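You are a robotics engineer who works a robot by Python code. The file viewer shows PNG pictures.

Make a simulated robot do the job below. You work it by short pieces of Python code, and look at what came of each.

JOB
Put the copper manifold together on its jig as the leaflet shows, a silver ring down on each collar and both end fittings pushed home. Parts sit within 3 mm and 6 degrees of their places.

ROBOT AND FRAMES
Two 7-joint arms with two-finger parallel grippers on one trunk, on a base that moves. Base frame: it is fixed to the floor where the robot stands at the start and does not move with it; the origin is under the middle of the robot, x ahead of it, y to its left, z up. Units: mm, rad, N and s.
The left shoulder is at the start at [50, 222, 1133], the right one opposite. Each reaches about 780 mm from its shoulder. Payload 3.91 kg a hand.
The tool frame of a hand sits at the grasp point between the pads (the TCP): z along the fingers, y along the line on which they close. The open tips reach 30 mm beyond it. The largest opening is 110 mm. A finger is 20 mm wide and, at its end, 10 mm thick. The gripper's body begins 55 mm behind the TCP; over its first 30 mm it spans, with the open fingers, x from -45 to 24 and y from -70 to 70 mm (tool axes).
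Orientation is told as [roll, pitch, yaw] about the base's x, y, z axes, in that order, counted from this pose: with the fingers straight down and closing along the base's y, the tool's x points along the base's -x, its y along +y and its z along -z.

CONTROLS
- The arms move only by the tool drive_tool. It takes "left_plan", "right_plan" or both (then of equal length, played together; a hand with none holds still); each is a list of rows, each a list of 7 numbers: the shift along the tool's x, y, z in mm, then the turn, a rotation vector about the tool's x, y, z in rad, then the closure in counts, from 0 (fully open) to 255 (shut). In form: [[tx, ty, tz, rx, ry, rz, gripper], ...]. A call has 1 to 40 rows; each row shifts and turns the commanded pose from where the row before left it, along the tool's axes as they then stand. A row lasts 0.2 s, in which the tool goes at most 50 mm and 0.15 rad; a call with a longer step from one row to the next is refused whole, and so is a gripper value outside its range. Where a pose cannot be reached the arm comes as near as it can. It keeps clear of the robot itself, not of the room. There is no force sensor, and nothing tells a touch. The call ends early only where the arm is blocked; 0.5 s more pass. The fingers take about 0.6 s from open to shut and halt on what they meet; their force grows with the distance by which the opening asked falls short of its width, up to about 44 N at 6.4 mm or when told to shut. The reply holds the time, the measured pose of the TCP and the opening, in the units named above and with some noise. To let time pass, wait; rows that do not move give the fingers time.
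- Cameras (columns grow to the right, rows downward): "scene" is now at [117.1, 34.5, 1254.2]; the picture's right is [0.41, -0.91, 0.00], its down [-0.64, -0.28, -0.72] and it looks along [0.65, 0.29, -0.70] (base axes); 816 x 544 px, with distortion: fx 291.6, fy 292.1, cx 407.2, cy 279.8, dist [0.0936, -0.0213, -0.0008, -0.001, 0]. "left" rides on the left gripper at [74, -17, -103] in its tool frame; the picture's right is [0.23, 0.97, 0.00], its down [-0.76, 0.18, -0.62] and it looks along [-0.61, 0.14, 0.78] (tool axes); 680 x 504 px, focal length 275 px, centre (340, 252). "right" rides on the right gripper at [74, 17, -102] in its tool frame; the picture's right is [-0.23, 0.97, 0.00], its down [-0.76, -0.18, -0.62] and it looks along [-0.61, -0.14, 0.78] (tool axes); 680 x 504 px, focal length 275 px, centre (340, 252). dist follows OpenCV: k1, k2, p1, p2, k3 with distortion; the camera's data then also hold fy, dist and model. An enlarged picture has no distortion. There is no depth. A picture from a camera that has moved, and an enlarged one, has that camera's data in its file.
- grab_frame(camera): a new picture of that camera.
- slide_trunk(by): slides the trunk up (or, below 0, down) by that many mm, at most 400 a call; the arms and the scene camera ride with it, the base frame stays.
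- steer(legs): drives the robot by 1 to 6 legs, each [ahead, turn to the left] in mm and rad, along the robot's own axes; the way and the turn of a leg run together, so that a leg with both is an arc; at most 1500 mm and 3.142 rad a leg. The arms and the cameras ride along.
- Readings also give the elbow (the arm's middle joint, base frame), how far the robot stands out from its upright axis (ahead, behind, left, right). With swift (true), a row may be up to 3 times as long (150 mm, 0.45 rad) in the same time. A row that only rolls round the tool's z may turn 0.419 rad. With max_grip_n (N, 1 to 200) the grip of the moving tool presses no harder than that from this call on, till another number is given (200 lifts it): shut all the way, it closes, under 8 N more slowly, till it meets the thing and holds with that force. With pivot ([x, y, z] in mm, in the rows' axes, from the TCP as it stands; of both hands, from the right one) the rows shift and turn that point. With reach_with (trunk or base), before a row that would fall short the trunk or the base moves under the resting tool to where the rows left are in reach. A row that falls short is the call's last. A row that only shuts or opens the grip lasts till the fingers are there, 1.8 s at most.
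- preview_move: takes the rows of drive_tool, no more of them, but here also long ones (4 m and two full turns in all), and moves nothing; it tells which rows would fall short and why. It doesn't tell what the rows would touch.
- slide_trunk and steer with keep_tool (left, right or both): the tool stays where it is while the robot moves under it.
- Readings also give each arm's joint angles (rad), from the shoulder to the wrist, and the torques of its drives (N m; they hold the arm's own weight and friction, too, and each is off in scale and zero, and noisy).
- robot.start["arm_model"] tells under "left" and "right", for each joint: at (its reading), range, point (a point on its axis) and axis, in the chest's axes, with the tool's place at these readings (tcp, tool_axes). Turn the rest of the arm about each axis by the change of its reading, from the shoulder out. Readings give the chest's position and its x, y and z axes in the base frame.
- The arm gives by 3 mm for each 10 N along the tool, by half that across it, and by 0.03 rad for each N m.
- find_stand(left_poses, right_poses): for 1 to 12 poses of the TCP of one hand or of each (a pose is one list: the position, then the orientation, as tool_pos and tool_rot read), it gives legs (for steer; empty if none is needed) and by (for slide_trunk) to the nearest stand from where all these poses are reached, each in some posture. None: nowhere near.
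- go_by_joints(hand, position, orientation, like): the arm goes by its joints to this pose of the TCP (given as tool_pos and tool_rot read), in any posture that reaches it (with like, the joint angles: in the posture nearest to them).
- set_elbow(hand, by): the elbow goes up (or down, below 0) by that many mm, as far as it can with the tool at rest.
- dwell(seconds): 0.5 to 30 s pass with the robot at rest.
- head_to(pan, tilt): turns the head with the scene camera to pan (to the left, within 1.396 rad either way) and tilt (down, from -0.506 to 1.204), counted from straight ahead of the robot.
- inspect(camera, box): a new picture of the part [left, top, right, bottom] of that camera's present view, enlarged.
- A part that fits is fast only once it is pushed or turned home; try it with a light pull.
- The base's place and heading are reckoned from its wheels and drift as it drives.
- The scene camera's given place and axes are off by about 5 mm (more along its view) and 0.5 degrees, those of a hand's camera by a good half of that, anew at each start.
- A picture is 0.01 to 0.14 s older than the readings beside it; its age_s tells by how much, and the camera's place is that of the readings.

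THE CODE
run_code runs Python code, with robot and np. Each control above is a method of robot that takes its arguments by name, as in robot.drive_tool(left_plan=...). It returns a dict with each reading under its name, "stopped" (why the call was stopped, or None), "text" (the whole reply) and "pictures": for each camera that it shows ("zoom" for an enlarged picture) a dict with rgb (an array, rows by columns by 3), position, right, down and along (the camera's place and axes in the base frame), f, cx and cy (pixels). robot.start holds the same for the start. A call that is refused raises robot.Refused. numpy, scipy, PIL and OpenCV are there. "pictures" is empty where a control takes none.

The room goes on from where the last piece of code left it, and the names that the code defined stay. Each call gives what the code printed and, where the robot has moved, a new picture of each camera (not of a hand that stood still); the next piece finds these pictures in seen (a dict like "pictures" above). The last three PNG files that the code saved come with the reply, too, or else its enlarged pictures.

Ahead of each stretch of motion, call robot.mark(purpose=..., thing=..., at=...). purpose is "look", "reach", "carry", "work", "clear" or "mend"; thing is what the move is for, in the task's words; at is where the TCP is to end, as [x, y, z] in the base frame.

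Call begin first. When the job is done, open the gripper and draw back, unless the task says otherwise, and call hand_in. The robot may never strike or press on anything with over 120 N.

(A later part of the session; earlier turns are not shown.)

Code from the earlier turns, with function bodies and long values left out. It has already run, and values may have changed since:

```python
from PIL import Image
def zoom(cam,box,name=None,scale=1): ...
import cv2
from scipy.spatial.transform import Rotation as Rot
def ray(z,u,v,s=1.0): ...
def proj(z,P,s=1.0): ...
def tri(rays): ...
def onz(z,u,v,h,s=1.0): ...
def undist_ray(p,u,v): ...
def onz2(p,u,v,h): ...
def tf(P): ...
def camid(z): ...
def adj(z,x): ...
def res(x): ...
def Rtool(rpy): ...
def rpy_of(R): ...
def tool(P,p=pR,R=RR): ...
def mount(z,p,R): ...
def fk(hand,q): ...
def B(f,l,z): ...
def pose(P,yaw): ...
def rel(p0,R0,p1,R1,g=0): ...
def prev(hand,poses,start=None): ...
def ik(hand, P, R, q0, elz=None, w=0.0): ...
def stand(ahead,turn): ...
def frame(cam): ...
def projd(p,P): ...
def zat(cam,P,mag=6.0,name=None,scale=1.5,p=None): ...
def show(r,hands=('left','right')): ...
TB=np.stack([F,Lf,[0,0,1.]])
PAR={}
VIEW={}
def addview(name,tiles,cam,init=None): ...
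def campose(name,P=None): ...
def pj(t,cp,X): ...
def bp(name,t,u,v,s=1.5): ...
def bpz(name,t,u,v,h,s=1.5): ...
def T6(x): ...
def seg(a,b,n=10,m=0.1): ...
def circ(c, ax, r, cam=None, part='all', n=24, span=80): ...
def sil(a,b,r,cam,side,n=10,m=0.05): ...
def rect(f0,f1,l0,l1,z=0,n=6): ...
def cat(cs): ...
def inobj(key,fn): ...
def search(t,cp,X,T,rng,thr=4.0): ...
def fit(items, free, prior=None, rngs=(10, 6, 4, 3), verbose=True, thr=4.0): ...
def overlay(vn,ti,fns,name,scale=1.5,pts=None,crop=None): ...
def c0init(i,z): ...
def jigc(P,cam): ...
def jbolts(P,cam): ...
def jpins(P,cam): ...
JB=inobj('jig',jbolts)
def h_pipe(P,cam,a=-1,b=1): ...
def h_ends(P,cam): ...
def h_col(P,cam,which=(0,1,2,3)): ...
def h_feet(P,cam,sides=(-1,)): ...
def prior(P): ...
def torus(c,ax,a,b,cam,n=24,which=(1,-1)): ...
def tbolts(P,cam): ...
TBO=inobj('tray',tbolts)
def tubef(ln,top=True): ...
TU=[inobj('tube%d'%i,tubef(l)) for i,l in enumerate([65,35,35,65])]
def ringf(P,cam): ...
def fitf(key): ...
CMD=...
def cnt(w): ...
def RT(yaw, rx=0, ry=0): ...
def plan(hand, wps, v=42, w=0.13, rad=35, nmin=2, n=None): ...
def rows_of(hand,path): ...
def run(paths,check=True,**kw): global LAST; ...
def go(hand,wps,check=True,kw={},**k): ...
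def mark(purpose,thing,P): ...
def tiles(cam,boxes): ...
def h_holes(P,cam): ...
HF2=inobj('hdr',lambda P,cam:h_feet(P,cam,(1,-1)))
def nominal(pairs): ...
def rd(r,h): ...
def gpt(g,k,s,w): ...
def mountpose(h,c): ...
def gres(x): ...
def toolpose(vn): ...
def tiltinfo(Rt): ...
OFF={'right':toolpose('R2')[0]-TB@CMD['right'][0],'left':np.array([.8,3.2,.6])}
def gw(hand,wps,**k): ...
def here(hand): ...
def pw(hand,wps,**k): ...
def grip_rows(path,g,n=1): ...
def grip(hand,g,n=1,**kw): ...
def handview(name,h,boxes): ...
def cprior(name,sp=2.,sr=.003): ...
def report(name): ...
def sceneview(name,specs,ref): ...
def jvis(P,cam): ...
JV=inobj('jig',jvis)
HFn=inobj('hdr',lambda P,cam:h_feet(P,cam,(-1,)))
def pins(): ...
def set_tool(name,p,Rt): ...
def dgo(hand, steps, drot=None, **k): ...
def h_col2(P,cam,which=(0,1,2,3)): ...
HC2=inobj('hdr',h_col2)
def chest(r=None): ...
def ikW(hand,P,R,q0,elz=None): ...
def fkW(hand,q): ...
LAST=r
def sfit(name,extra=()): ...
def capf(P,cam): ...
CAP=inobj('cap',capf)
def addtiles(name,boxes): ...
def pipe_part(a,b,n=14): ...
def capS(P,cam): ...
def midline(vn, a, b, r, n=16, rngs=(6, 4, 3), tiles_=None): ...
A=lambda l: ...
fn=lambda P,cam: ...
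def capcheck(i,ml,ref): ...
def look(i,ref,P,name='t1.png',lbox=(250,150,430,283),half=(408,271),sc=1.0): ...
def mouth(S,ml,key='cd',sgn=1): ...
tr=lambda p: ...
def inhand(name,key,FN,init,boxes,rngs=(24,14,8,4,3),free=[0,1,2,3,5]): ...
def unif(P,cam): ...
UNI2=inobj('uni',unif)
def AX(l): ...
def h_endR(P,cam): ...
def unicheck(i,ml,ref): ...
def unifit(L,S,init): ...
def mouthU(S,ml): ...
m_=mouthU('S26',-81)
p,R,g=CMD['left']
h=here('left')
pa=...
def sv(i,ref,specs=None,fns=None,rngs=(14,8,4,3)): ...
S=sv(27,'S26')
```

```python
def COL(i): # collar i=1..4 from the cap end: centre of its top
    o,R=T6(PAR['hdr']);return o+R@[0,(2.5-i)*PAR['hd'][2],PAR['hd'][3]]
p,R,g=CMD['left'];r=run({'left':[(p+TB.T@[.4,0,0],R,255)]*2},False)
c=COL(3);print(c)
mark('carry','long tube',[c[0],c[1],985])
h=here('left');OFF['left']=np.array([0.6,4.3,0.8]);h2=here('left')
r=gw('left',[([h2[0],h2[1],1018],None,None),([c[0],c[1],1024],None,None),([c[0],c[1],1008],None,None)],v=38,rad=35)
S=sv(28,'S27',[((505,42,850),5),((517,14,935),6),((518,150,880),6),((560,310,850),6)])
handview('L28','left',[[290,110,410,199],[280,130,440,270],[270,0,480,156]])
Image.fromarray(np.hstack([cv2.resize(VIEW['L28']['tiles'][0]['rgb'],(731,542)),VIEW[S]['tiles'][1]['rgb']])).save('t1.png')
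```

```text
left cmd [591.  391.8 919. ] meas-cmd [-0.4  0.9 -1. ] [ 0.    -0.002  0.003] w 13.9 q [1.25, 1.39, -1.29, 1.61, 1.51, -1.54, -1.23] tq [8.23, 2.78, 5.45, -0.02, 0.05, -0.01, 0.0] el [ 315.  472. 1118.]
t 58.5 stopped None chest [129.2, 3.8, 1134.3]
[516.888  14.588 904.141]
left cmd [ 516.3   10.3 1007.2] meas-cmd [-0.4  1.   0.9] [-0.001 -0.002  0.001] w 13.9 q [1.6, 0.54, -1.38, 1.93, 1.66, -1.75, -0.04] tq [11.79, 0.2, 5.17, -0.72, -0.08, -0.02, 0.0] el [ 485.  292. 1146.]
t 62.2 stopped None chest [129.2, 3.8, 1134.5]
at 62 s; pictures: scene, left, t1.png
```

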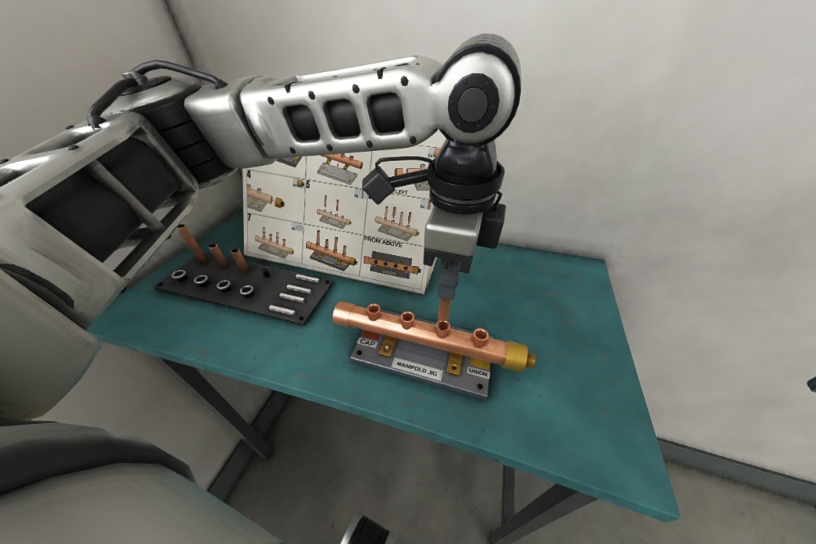

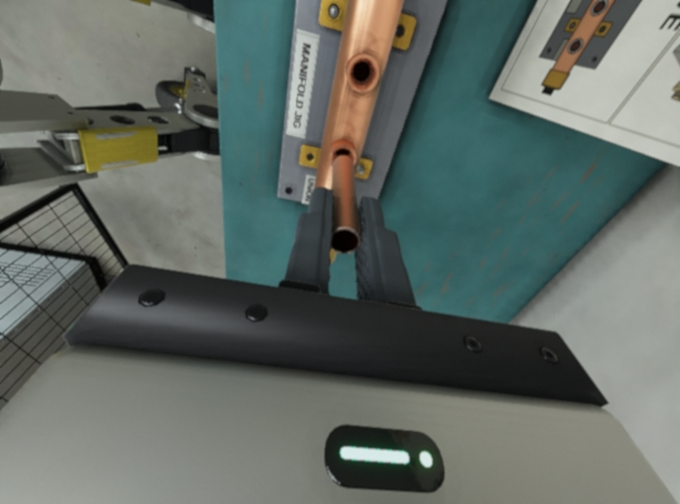

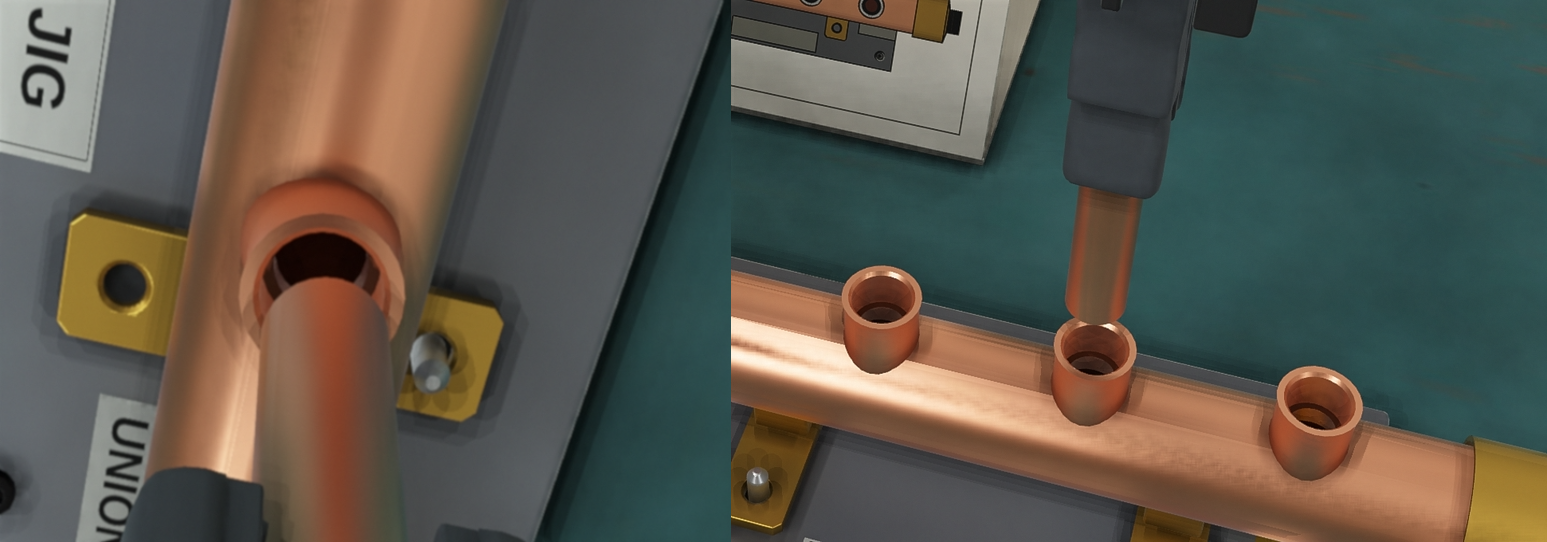

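```python
def tubeB(ln,lowS=None):
    def f(P,cam):
        r_=P['ud'][0];return [sil([0,0,1],[0,0,ln],r_,cam,k,16,.02) for k in(1,-1)]+[circ([0,0,0],[0,0,1],r_,cam,'near',14,70)]
    return f
def tubeT(L): return lambda P,cam:[circ([0,0,P['tl'][0]],[0,0,1],P['ud'][0],cam,'far',12,80)]
def h_colw(which): return inobj('hdr',lambda P,cam:h_col(P,cam,which))
def h_col2w(which): return inobj('hdr',lambda P,cam:h_col2(P,cam,which))
def tubefit(L,S,k,ln,init_tcp=None,show=True,rngs=(16,10,6,4,3)):
    c=COL(k);free_cols=tuple(i for i in range(4) if i+1 not in FILLED)
    if init_tcp is not None: set_tool(L,np.array(init_tcp,float),TB@CMD['left'][1])
    yk=c[1]-PAR['hdr'][1]
    fit([(L,f) for f in(pipe_part(yk-10,min(yk+95,120),20),h_colw(free_cols),HF2,JV,JB)],{'c_'+L:None},cprior(L,1.5,.002),rngs=rngs);report(L)
    p,Rt=toolpose(L);PAR['tl']=np.array([ln]);PAR['tb']=np.r_[p+Rt@(TIN[0]),Rot.from_matrix(Rt@TIN[1]).as_rotvec()]
    fL=inobj('tb',tubeB(ln-3));fS=inobj('tb',tubeB(max(ln-55,8)));fT=inobj('tb',tubeT(ln))
    t0=PAR['tb'].copy()
    fit([(L,fL),(L,fT),(S,fS)],{'tb':[0,1,2,3,4],'tl':None},lambda P:np.r_[(P['tb'][3:5]-t0[3:5])/.02],rngs=(12,8,5,3))
    o,Rb=T6(PAR['tb']);print('bottom',o,'minus collar',o-c,'lean(f,l per z)',Rb[:2,2],'len',PAR['tl'],'in tool',Rt.T@(o-p),(Rt.T@Rb)[:,2])
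    if show:
        u,v=(pj(VIEW[S]['tiles'][1],campose(S),c+[0,0,10])[0]*2).astype(int)
        Image.fromarray(np.hstack([overlay(L,0,[fL,fT,h_colw(free_cols),HF2],None,542/504),overlay(S,1,[fS,h_col2w(free_cols)],None,2,crop=(u-300,v-271,u+300,v+271))])).save('t1.png')
    return o-c,Rb[:2,2],(Rt.T@(o-p),Rt.T@Rb)
FILLED=[]
TIN=(np.array([0,0,88.5]),(TB@RT(-np.pi/2)).T)
d_,ln_,tin=tubefit('L28','S28',3,88.5)
```

```text
L28 n59 med0.10 | L28 n53 med0.36 | L28 n84 med0.49 | L28 n86 med1.26 | L28 n20 med1.24
L28 TCP [ 516.38   14.8  1008.92] rpy [ 0.003  0.    -1.57 ] minus cmd [0.1  4.51 1.72] [ 0.    -0.003  0.001] minus reading [0.53 3.48 0.82]
L28 n63 med0.46 | L28 n11 med0.91 | S28 n92 med0.31
bottom [516.727  16.139 922.417] minus collar [-0.161  1.55  18.276] lean(f,l per z) [-0.004 -0.005] len [86.769] in tool [ 1.331  0.112 86.507] [-0.005 -0.001 -1.   ]
at 62 s; pictures: t1.png
```

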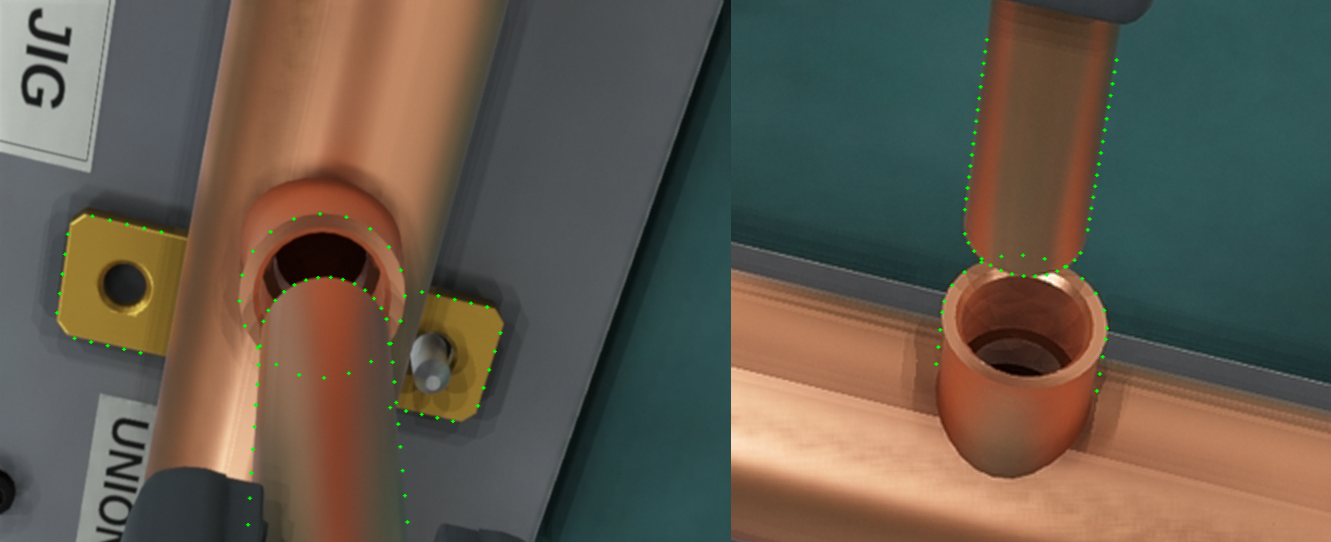

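```python
TIN=tin
r=dgo('left',[[.2,-1.4,-5],[.2,-1.4,-15.5]],v=6,rad=3)
def tubecheck(i,ref,k,ln,tcp):
    c=COL(k)
    S=sv(i,ref,[((505,42,850),5),((c[0],c[1],925),6),((518,150,880),6),((560,310,850),6)])
    L='L%d'%i;v0=120 if ln>70 else 150
    handview(L,'left',[[290,v0-10,410,v0+79],[280,130,440,270],[270,0,480,156]])
    return tubefit(L,S,k,ln,tcp)
d_,ln_,tin=tubecheck(29,'S28',3,86.8,toolpose('L28')[0]+[.2,-1.4,-15.5])
```

```text
left cmd [516.5   8.9 991.7] meas-cmd [-0.   1.   0.9] [-0.001 -0.002  0.001] w 13.9 q [1.56, 0.54, -1.4, 1.94, 1.62, -1.73, -0.04] tq [11.16, 0.57, 5.12, -0.39, -0.09, 0.07, 0.04] el [ 485.  289. 1135.]
t 63.6 stopped None chest [129.2, 3.8, 1134.5]
L29 n59 med0.11 | L29 n53 med0.37 | L29 n83 med0.43 | L29 n86 med1.28 | L29 n15 med1.23
L29 TCP [516.25  13.58 992.87] rpy [ 0.003  0.    -1.57 ] minus cmd [-0.24  4.69  1.17] [ 0.    -0.003  0.001] minus reading [-0.22  3.72  0.27]
L29 n62 med0.36 | L29 n11 med0.82 | S29 n92 med0.18
bottom [516.595  14.874 906.206] minus collar [-0.293  0.286  2.065] lean(f,l per z) [-0.004 -0.003] len [87.091] in tool [ 1.269  0.129 86.666] [-0.003 -0.002 -1.   ]
at 64 s; pictures: scene, left, t1.png
```

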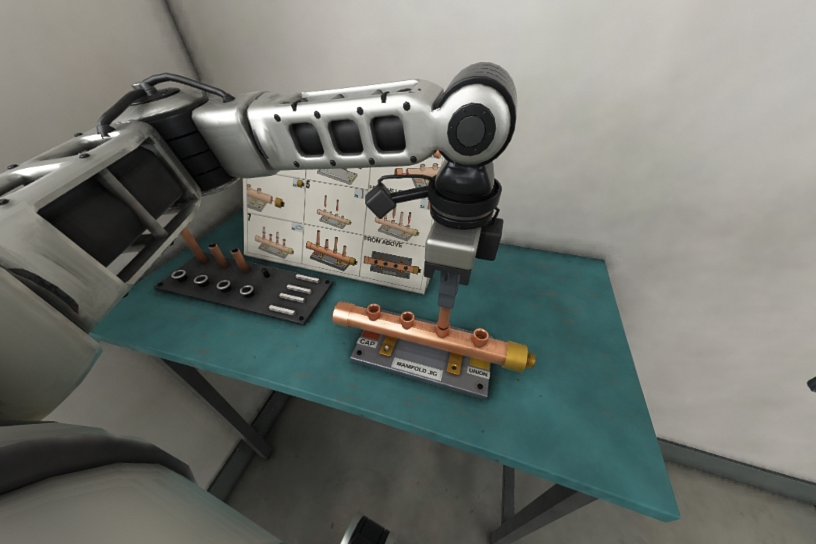

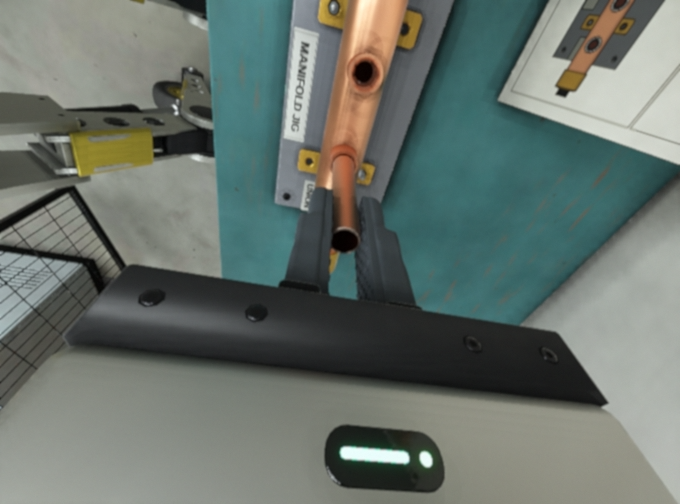

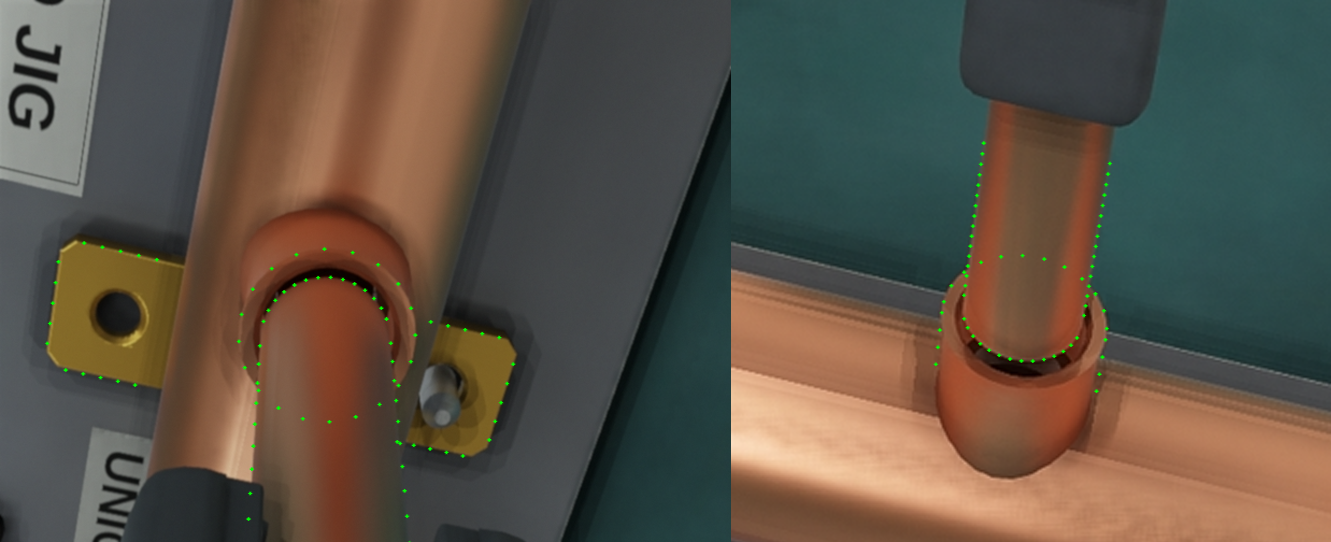

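```python
TIN=tin
r=dgo('left',[[.2,-.2,-2],[.2,-.2,-16.5]],v=3.5,rad=1)
def seatcheck(i,ref,k,tcp):
    c=COL(k);S=sv(i,ref,[((505,42,850),5),((c[0],c[1],925),6),((518,150,880),6),((560,310,850),6)]);L='L%d'%i
    handview(L,'left',[[290,120,410,209],[280,130,440,270],[270,0,480,156]]);set_tool(L,np.array(tcp,float),TB@CMD['left'][1])
    yk=c[1]-PAR['hdr'][1];fc=tuple(j for j in range(4) if j+1 not in FILLED and j+1!=k)
    fit([(L,f) for f in(pipe_part(yk-10,min(yk+95,120),20),HF2,JV,JB)+((h_colw(fc),) if fc else())],{'c_'+L:None},cprior(L,2,.002),rngs=(16,10,6,4,3),verbose=False);report(L)
    p,Rt=toolpose(L);ln=PAR['tl'][0];PAR['tb']=np.r_[p+Rt@TIN[0],Rot.from_matrix(Rt@TIN[1]).as_rotvec()];print('bottom from grip minus collar',PAR['tb'][:3]-c)
    z0=PAR['tb'][2];fT=inobj('tb',tubeT(ln));fit([(L,fT)],{'tb':[2]},rngs=(10,5,3),verbose=False);print('slip in grip',PAR['tb'][2]-z0)
    h0=PAR['hdr'].copy();fit([(S,f) for f in(pipe_part(-120,120,24),HC2,HFn)],{'hdr':[0,1,5]},rngs=(6,4,3),verbose=False);print('header',PAR['hdr'])
    Image.fromarray(np.hstack([cv2.resize(VIEW[L]['tiles'][1]['rgb'],(731,542)),VIEW[S]['tiles'][1]['rgb']])).save('t1.png')
seatcheck(30,'S29',3,toolpose('L29')[0]+[.2,-.2,-15])
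```

```text
left cmd [516.7   8.7 975.2] meas-cmd [-0.6  0.1  2.7] [ 0.    -0.004  0.001] w 13.9 q [1.54, 0.54, -1.42, 1.95, 1.59, -1.7, -0.04] tq [8.9, -0.18, 3.48, -0.69, -0.03, 0.24, -0.04] el [ 485.  293. 1130.]
t 65.2 stopped None chest [128.9, 3.7, 1134.6]
L30 TCP [516.41  13.08 979.27] rpy [ 0.003 -0.    -1.57 ] minus cmd [-0.28  4.4   4.07] [-0.    -0.003  0.001] minus reading [0.36 4.26 1.37]
bottom from grip minus collar [ -0.089  -0.254 -11.541]
slip in grip 0.022468087272613957
header [516.868  42.404 871.758   0.      0.      0.001]
at 65 s; pictures: scene, left, t1.png
```

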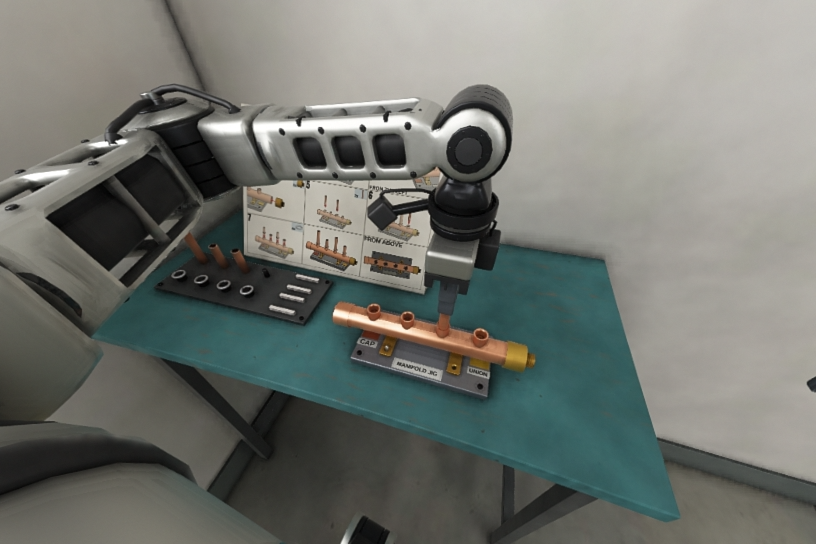

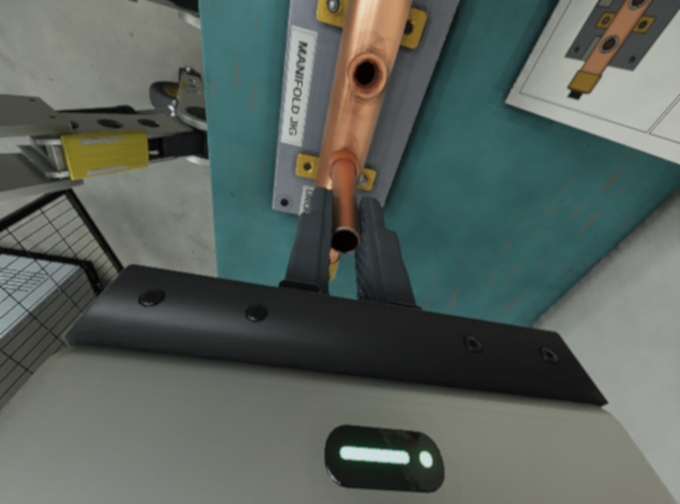

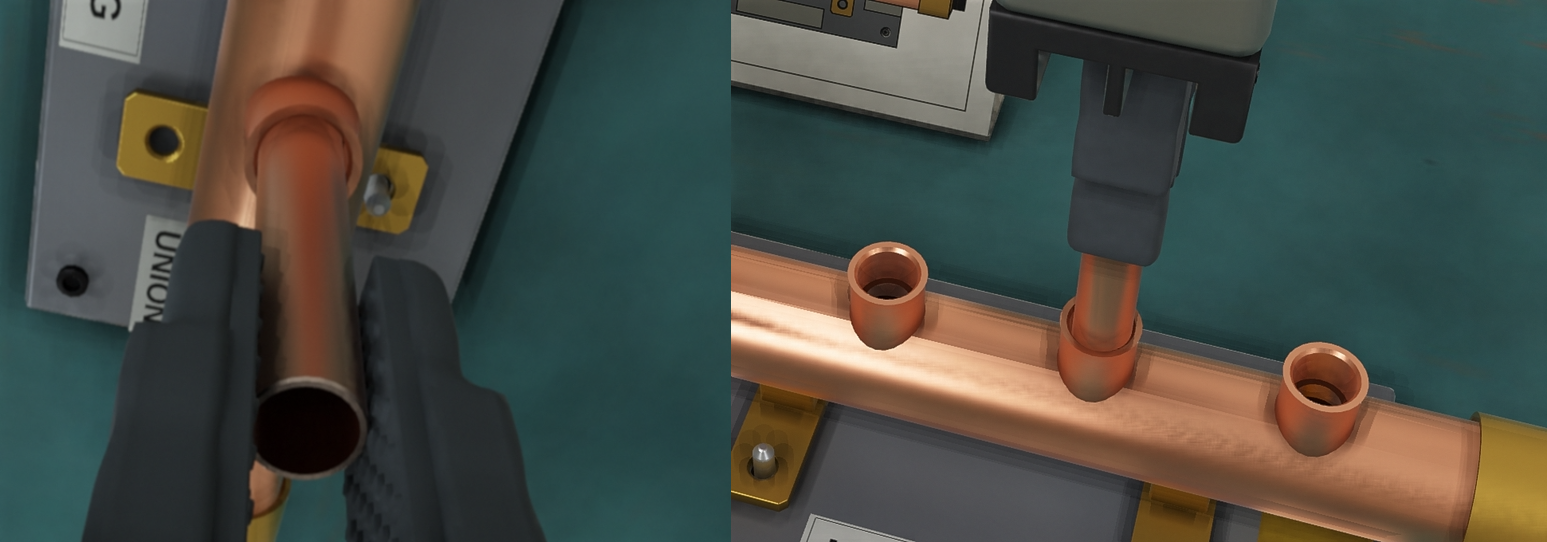

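```python
FILLED=[3]
OFFJ=np.array([-.2,4.5,1.2]);OFFT=np.array([0.8,3.3,0.8])
def release(thing,up,w=32):
    h=here('left');mark('clear',thing,[h[0],h[1],up]);p,R,g=CMD['left'];return run({'left':[(p,R,cnt(w))]},False)
release('long tube',1022)
OFF['left']=OFFT.copy();h=here('left');t=PAR['tube3']
mark('reach','long tube',[t[0],t[1],920])
pa=pw('left',[([h[0],h[1],1030],None,None),([t[0],t[1],985],RT(np.radians(-35)),None),([t[0],t[1],920],None,None)],v=42,rad=25)
print([round(float(np.linalg.norm(x[:3])),1) for x in rows_of('left',pa)])
r=run({'left':pa})
def graspcheck(i,key,ln,others):
    L='L%d'%i;handview(L,'left',[[290,110,450,270],[200,0,480,207]]);p,Rt=toolpose(L);keep=PAR[key].copy()
    PAR['tl']=np.array([ln]);PAR['tb']=np.r_[keep[:2],keep[2]-ln,0,0,0];t0=PAR['tb'].copy()
    fL=inobj('tb',tubeB(ln-3));fT=inobj('tb',tubeT(ln))
    fit([(L,fL),(L,fT)],{'tb':[0,1,2,3,4]},lambda P:np.r_[(P['tb'][3:5])/.005,(P['tb'][2]-t0[2])/1.],rngs=(16,8,5,3))
    o,Rb=T6(PAR['tb']);top=o+Rb[:,2]*ln;print('top in tool',Rt.T@(top-p),'table offset of grip point',top-Rb[:,2]*15-(p+Rt[:,2]*15),'lean',Rb[:2,2])
    overlay(L,0,[fL,fT],'t1.png',1.0);return (Rt.T@(o-p),Rt.T@Rb)
tin=graspcheck(31,'tube3',87.,None)
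```

```text
left cmd [516.7   8.7 975.2] meas-cmd [-0.4  0.6 -0.5] [ 0.001 -0.    -0.   ] w 31.8 q [1.53, 0.55, -1.42, 1.95, 1.59, -1.7, -0.04] tq [11.75, 0.31, 5.16, -0.2, -0.07, 0.04, 0.05] el [ 485.  292. 1127.]
t 65.8 stopped None chest [129.2, 3.7, 1134.4]
[9.0, 26.4, 28.6, 41.9, 41.9, 41.9, 41.9, 41.9, 41.9, 41.9, 41.9, 41.9, 41.9, 41.9, 40.5, 32.1, 26.9, 9.0]
left cmd [590.5 540.8 919.2] meas-cmd [ 0.4  1.7 -1.2] [-0.003  0.003 -0.003] w 31.8 q [1.39, 1.4, -1.44, 1.09, 1.56, -1.52, -0.8] tq [7.25, 3.1, 4.69, -0.18, 0.01, 0.01, 0.04] el [ 312.  470. 1123.]
t 69.8 stopped None chest [127.5, 4.2, 1132.9]
L31 n55 med0.15 | L31 n12 med0.97
top in tool [ 0.638  0.789 -0.465] table offset of grip point [-0.032  1.057  0.465] lean [-0.003 -0.003]
at 70 s; pictures: scene, left, t1.png
```

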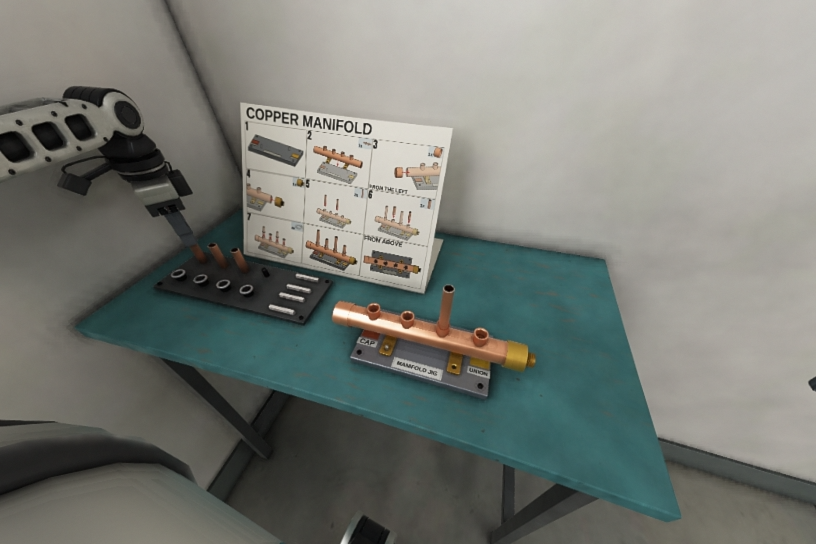

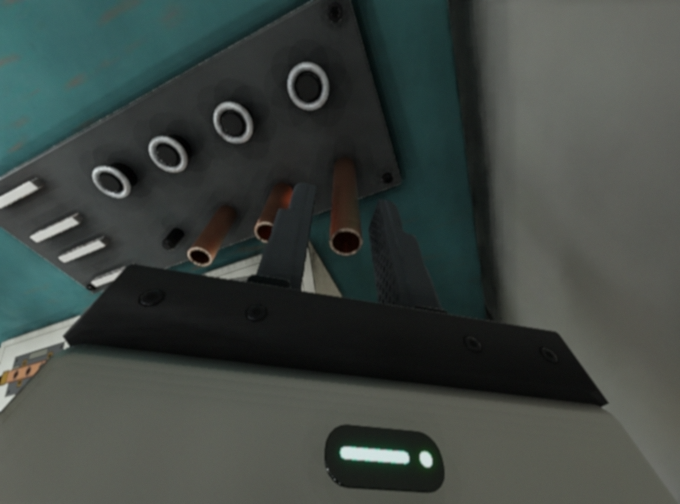

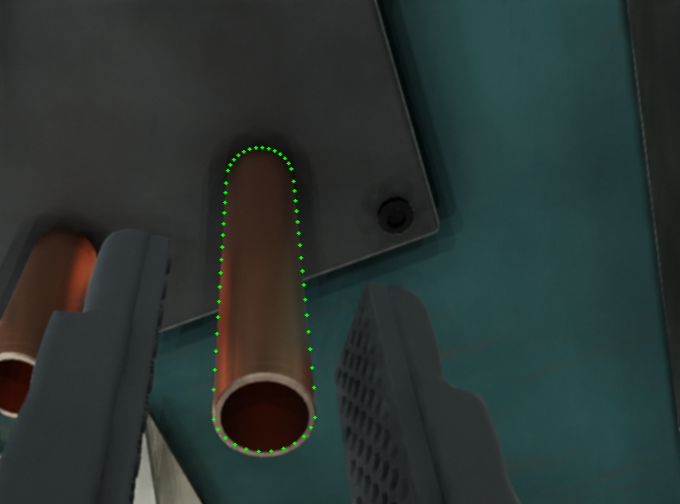

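```python
addtiles('L31',[[260,45,375,130],[190,80,305,165],[80,120,200,209],[300,0,420,89]])
def close_at(d=(0,0,0),n=2,**kw):
    p,R,g=CMD['left'];return run({'left':[(p+TB.T@np.array(d,float),R,255)]*n},False,**kw)
close_at([0,.7,0])
TIN=(np.array([.6,0.1,86.6]),tin[1])
c=COL(1);mark('carry','long tube',[c[0],c[1],979])
OFF['left']=OFFJ+[.4,-.5,0];h=here('left');tg=c+[0,-.6,86.6+5]
r=gw('left',[([h[0],h[1],1015],None,None),([tg[0],tg[1],1025],RT(-np.pi/2),None),(tg,None,None)],v=38,rad=30)
d_,ln_,tin=tubecheck(32,'S30',1,87.,None)
```

```text
left cmd [590.5 541.5 919.2] meas-cmd [ 0.6  1.1 -1.1] [-0.001  0.002 -0.003] w 13.5 q [1.39, 1.4, -1.44, 1.09, 1.56, -1.52, -0.79] tq [7.56, 2.42, 4.6, 0.03, 0.07, -0.16, 0.04] el [ 312.  470. 1123.]
t 70.5 stopped None chest [127.4, 4.2, 1132.9]
left cmd [516.6 121.2 994.5] meas-cmd [-0.4 -0.8  0.9] [ 0.004  0.001 -0.002] w 13.5 q [1.58, 0.92, -1.38, 2.1, 1.67, -1.74, -0.25] tq [9.79, 0.02, 4.88, -1.17, -0.01, -0.04, -0.04] el [ 427.  390. 1136.]
t 74.3 stopped None chest [127.4, 4.8, 1131.5]
L32 n88 med0.16 | L32 n24 med1.55 | L32 n81 med1.45 | L32 n79 med0.49 | L32 n51 med0.57
L32 TCP [516.03 123.82 996.34] rpy [ 0.005  0.    -1.572] minus cmd [-0.56  2.66  1.8 ] [ 0.    -0.005 -0.001] minus reading [-0.16  3.42  0.94]
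L32 n42 med0.48 | L32 n10 med0.51 | S32 n133 med0.22
bottom [516.784 123.565 909.787] minus collar [-0.008 -2.195  5.646] lean(f,l per z) [-0.003 -0.005] len [85.496] in tool [-0.276  0.314 86.552] [-0.005  0.002 -1.   ]
at 74 s; pictures: scene, left, t1.png
```

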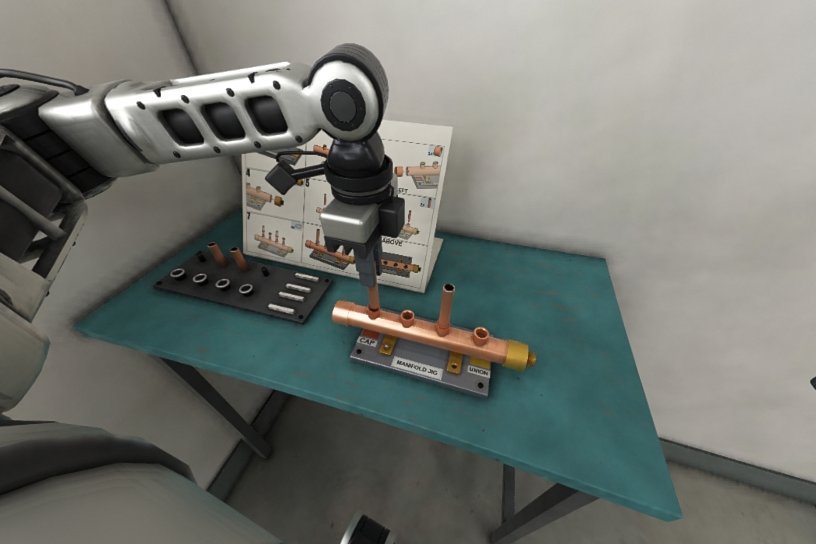

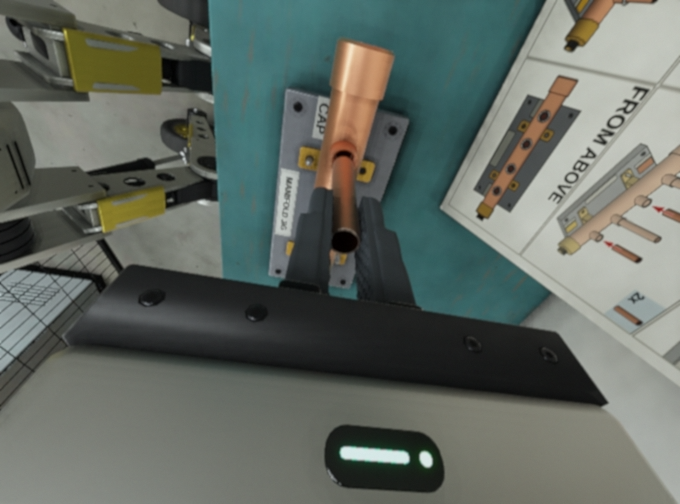

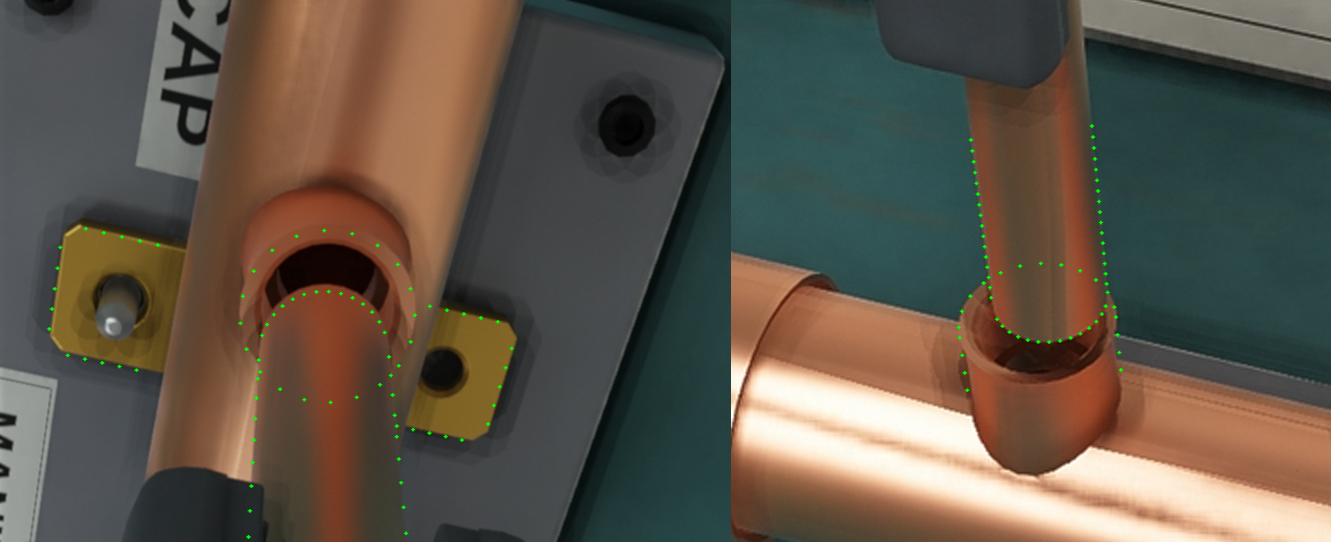

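```python
TIN=(np.array([.7,0.2,86.8]),tin[1])
d_,ln_,tin=tubefit('L32','S32',1,86.5,[516.1,123.0,996.2],rngs=(8,6,4,3))
```

```text
L32 n88 med0.17 | L32 n25 med1.56 | L32 n81 med1.48 | L32 n79 med0.53 | L32 n51 med0.57
L32 TCP [516.01 123.73 996.42] rpy [ 0.005  0.001 -1.572] minus cmd [-0.58  2.57  1.88] [ 0.001 -0.005 -0.001] minus reading [-0.18  3.33  1.02]
L32 n45 med0.44 | L32 n10 med0.51 | S32 n133 med0.23
bottom [516.765 123.565 909.808] minus collar [-0.027 -2.195  5.667] lean(f,l per z) [-0.004 -0.006] len [85.59] in tool [-0.247  0.307 86.616] [-0.005  0.002 -1.   ]
at 74 s; pictures: t1.png
```

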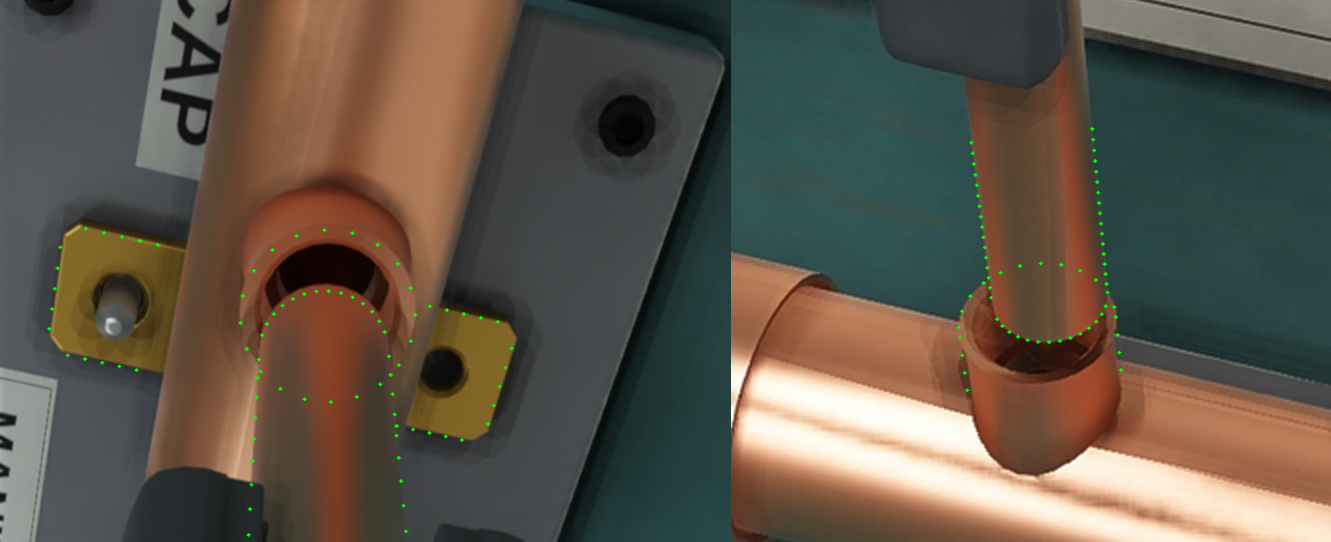

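```python
def shiftfit(vn,mk,e,rngs=(10,6,4,3)):
    # fit a 2-D shift (across the view, and along z) of a curve made by mk(offset,cam)
    PAR['_m']=np.zeros(2);fn=lambda P,cam:cat(mk(e*P['_m'][0]+np.array([0,0,1.])*P['_m'][1],cam))
    fit([(vn,fn)],{'_m':None},rngs=rngs,verbose=False);m=PAR['_m'].copy()
    return m,(lambda P,cam:cat(mk(e*m[0]+np.array([0,0,1.])*m[1],cam)))
def reltube(L,S,k,b,up=25,show=True):
    c=COL(k);Ro=PAR['hd'][4];rt=PAR['ud'][0];E=[];D=[];ims=[];Z=[]
    for vn in(L,S):
        cam=campose(vn)[0];e=np.cross([0,0,1.],cam-c);e/=np.linalg.norm(e)
        mkc=lambda o,cam:[circ(c+o,[0,0,1],Ro,cam,'near',30,115),circ(c+o,[0,0,1],Ro-1.5,cam,'near',24,90)]+[sil(c+o,c+o-[0,0,11],Ro,cam,s,6) for s in(1,-1)]
        mkt=lambda o,cam:[circ(b+o,[0,0,1],rt,cam,'near',20,75)]+[sil(b+o+[0,0,1],b+o+[0,0,up],rt,cam,s,12) for s in(1,-1)]
        mc,fc=shiftfit(vn,mkc,e);mt,ft=shiftfit(vn,mkt,e);E.append(e[:2]);D.append((b-c)@e+mt[0]-mc[0]);Z.append((cam-c,mt[1]-mc[1]))
        print(vn,'collar',mc,'tube',mt)
        t=VIEW[vn]['tiles'][0 if vn==L else 1];sc=1.5 if vn==L else 3;u,v=(pj(t,campose(vn),c+[0,0,4])[0]*sc).astype(int)
        im=overlay(vn,0 if vn==L else 1,[fc,ft],None,sc);im=np.pad(im,((300,300),(300,300),(0,0)));ims.append(im[v+50:v+550,u+50:u+550])
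    d=np.linalg.solve(np.array(E),D)
    hs=[(b-c)[2]+dz+ (d-(b-c)[:2])@w[:2]*w[2]/(w[:2]@w[:2]) for w,dz in Z]
    print('tube - collar (f,l)',d,'height by hand, scene',np.round(hs,2))
    if show: Image.fromarray(np.hstack(ims)).save('t1.png')
    return d,hs
d2,hs=reltube('L32','S32',1,PAR['tb'][:3].copy())
```

```text
L32 collar [0.065 0.285] tube [-0.005 -2.133]
S32 collar [0.128 0.009] tube [ 0.049 -0.018]
tube - collar (f,l) [ 0.016 -2.085] height by hand, scene [3.5  5.54]
at 74 s; pictures: t1.png
```

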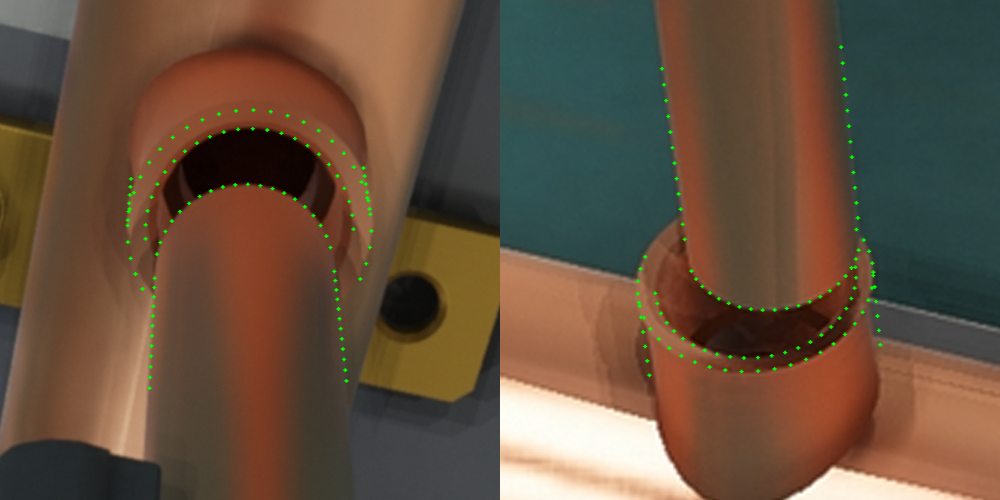

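```python
TIN=(np.array([.5,0.2,86.7]),tin[1])
r=dgo('left',[[0,1.8,-3.5]],nmin=3)
d_,ln_,tin=tubecheck(33,'S32',1,86.5,[516.0,124.9,992.8])
d2,hs=reltube('L33','S33',1,PAR['tb'][:3].copy())
```

```text
left cmd [516.6 123.  991. ] meas-cmd [-0.1 -0.9  1.1] [ 0.004  0.001 -0.002] w 13.5 q [1.57, 0.93, -1.38, 2.11, 1.66, -1.74, -0.25] tq [9.78, 0.49, 4.9, -0.68, -0.04, 0.02, -0.02] el [ 428.  390. 1136.]
t 75.0 stopped None chest [127.4, 4.8, 1131.4]
L33 n90 med0.18 | L33 n27 med1.57 | L33 n81 med1.48 | L33 n80 med0.46 | L33 n59 med0.55
L33 TCP [515.23 126.13 992.72] rpy [ 0.006  0.002 -1.572] minus cmd [-1.36  3.17  1.68] [ 0.002 -0.006 -0.001] minus reading [-1.31  4.06  0.62]
L33 n56 med0.58 | L33 n10 med0.87 | S33 n137 med0.19
bottom [516.113 126.131 905.999] minus collar [-0.678  0.371  1.858] lean(f,l per z) [-0.007 -0.005] len [85.954] in tool [-0.208  0.373 86.728] [-0.003 -0.001 -1.   ]
L33 collar [ 0.011 -1.596] tube [ 0.05  -1.912]
S33 collar [ 0.054 -0.005] tube [ 0.032 -0.027]
tube - collar (f,l) [-0.719  0.375] height by hand, scene [1.58 1.88]
at 75 s; pictures: scene, left, t1.png
```

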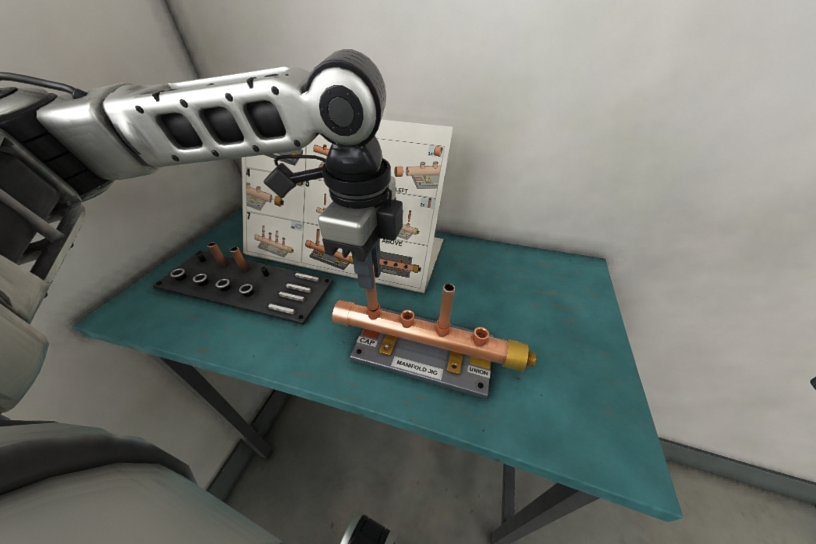

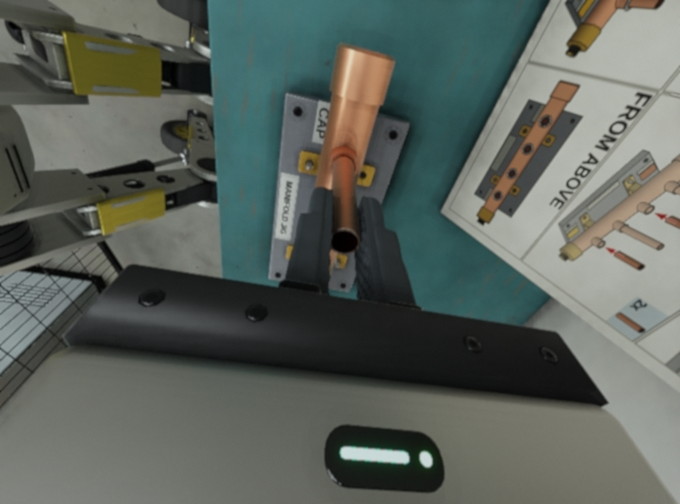

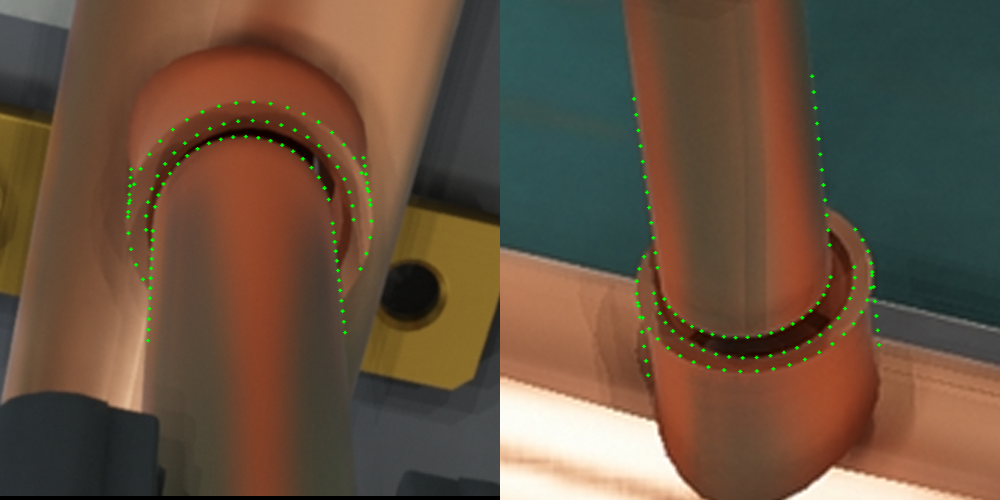

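```python
TIN=(np.array([.5,0.3,86.7]),tin[1])
r=dgo('left',[[.4,-.2,-1],[.4,-.2,-15.5]],v=3.5,rad=.5)
seatcheck(34,'S33',1,[516.,125.3,979.2])
```

```text
left cmd [517.  122.8 975.5] meas-cmd [-0.4 -1.   3.2] [ 0.004 -0.001 -0.002] w 13.5 q [1.54, 0.93, -1.4, 2.12, 1.63, -1.71, -0.26] tq [7.51, -0.1, 3.17, -0.75, -0.02, 0.14, -0.02] el [ 427.  396. 1126.]
t 76.6 stopped None chest [127.0, 4.6, 1131.6]
L34 TCP [516.16 126.29 979.43] rpy [ 0.008  0.001 -1.571] minus cmd [-0.83  3.53  3.89] [ 0.001 -0.008  0.   ] minus reading [-0.41  4.54  0.73]
bottom from grip minus collar [  0.328   1.102 -11.409]
slip in grip 0.8892073675070833
header [516.867  42.381 871.758   0.      0.      0.001]
at 77 s; pictures: scene, left, t1.png
```

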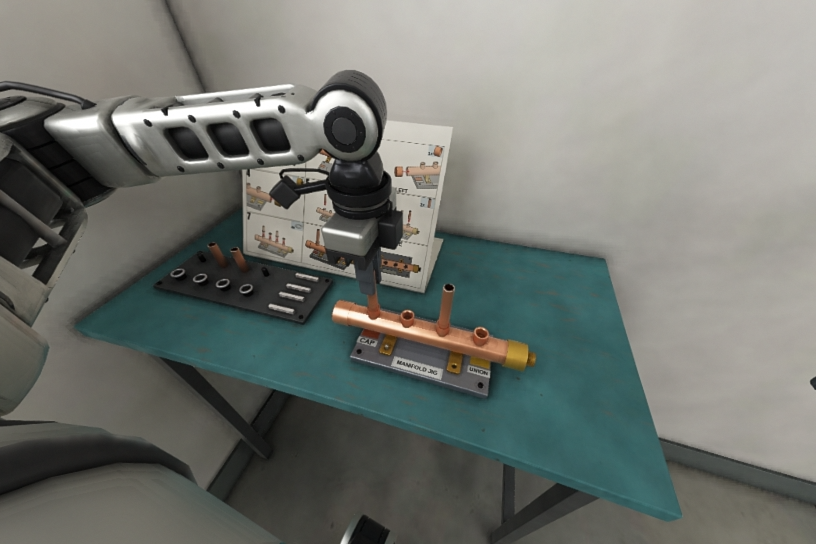

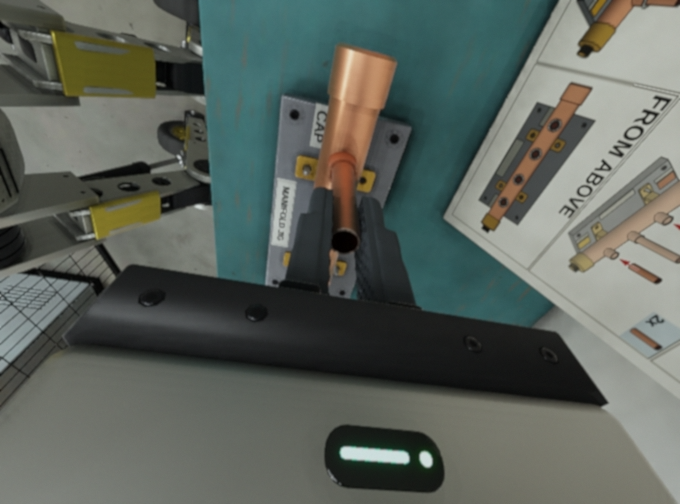

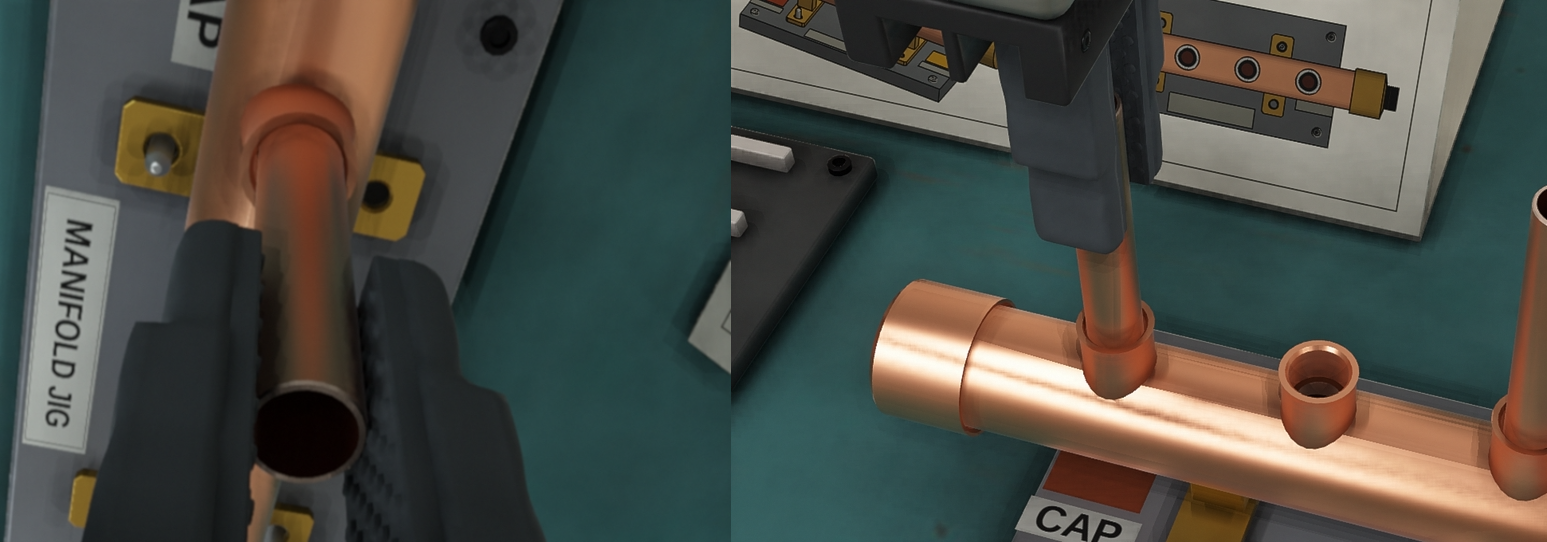

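```python
FILLED=[1,3]
release('long tube',1022)
OFF['left']=np.array([1.0,2.8,0.8]);h=here('left');t=PAR['tube1']
mark('reach','short tube',[t[0],t[1],888])
pa=pw('left',[([h[0],h[1],1030],None,None),([t[0],t[1],965],RT(-np.pi/2),None),([t[0],t[1],888],None,None)],v=42,rad=25)
print([round(float(np.linalg.norm(x[:3])),1) for x in rows_of('left',pa)])
r=run({'left':pa})
tin=graspcheck(35,'tube1',52.,None)
```

```text
left cmd [517.  122.8 975.5] meas-cmd [-1.1  0.1 -0.4] [ 0.004  0.001 -0.002] w 31.9 q [1.53, 0.93, -1.4, 2.12, 1.62, -1.7, -0.26] tq [9.48, 0.72, 4.81, -0.47, -0.04, 0.03, -0.02] el [ 426.  394. 1127.]
t 77.4 stopped None chest [127.4, 4.8, 1131.4]
[7.2, 21.5, 24.1, 39.7, 42.0, 42.0, 42.0, 42.0, 42.0, 42.0, 33.6, 34.6, 21.5, 7.2]
left cmd [590.8 442.3 887.2] meas-cmd [-0.7  0.3 -0.2] [ 0.002  0.001 -0.002] w 31.9 q [1.31, 1.42, -1.46, 1.46, 1.55, -1.42, -1.4] tq [8.15, 3.61, 5.56, -0.07, -0.04, -0.11, 0.04] el [ 304.  473. 1122.]
t 80.7 stopped None chest [128.5, 4.7, 1135.2]
L35 n38 med0.15 | L35 n12 med1.14
top in tool [-0.236  1.749  4.267] table offset of grip point [ 1.74  -0.258 -4.267] lean [0.001 0.001]
at 81 s; pictures: scene, left, t1.png
```

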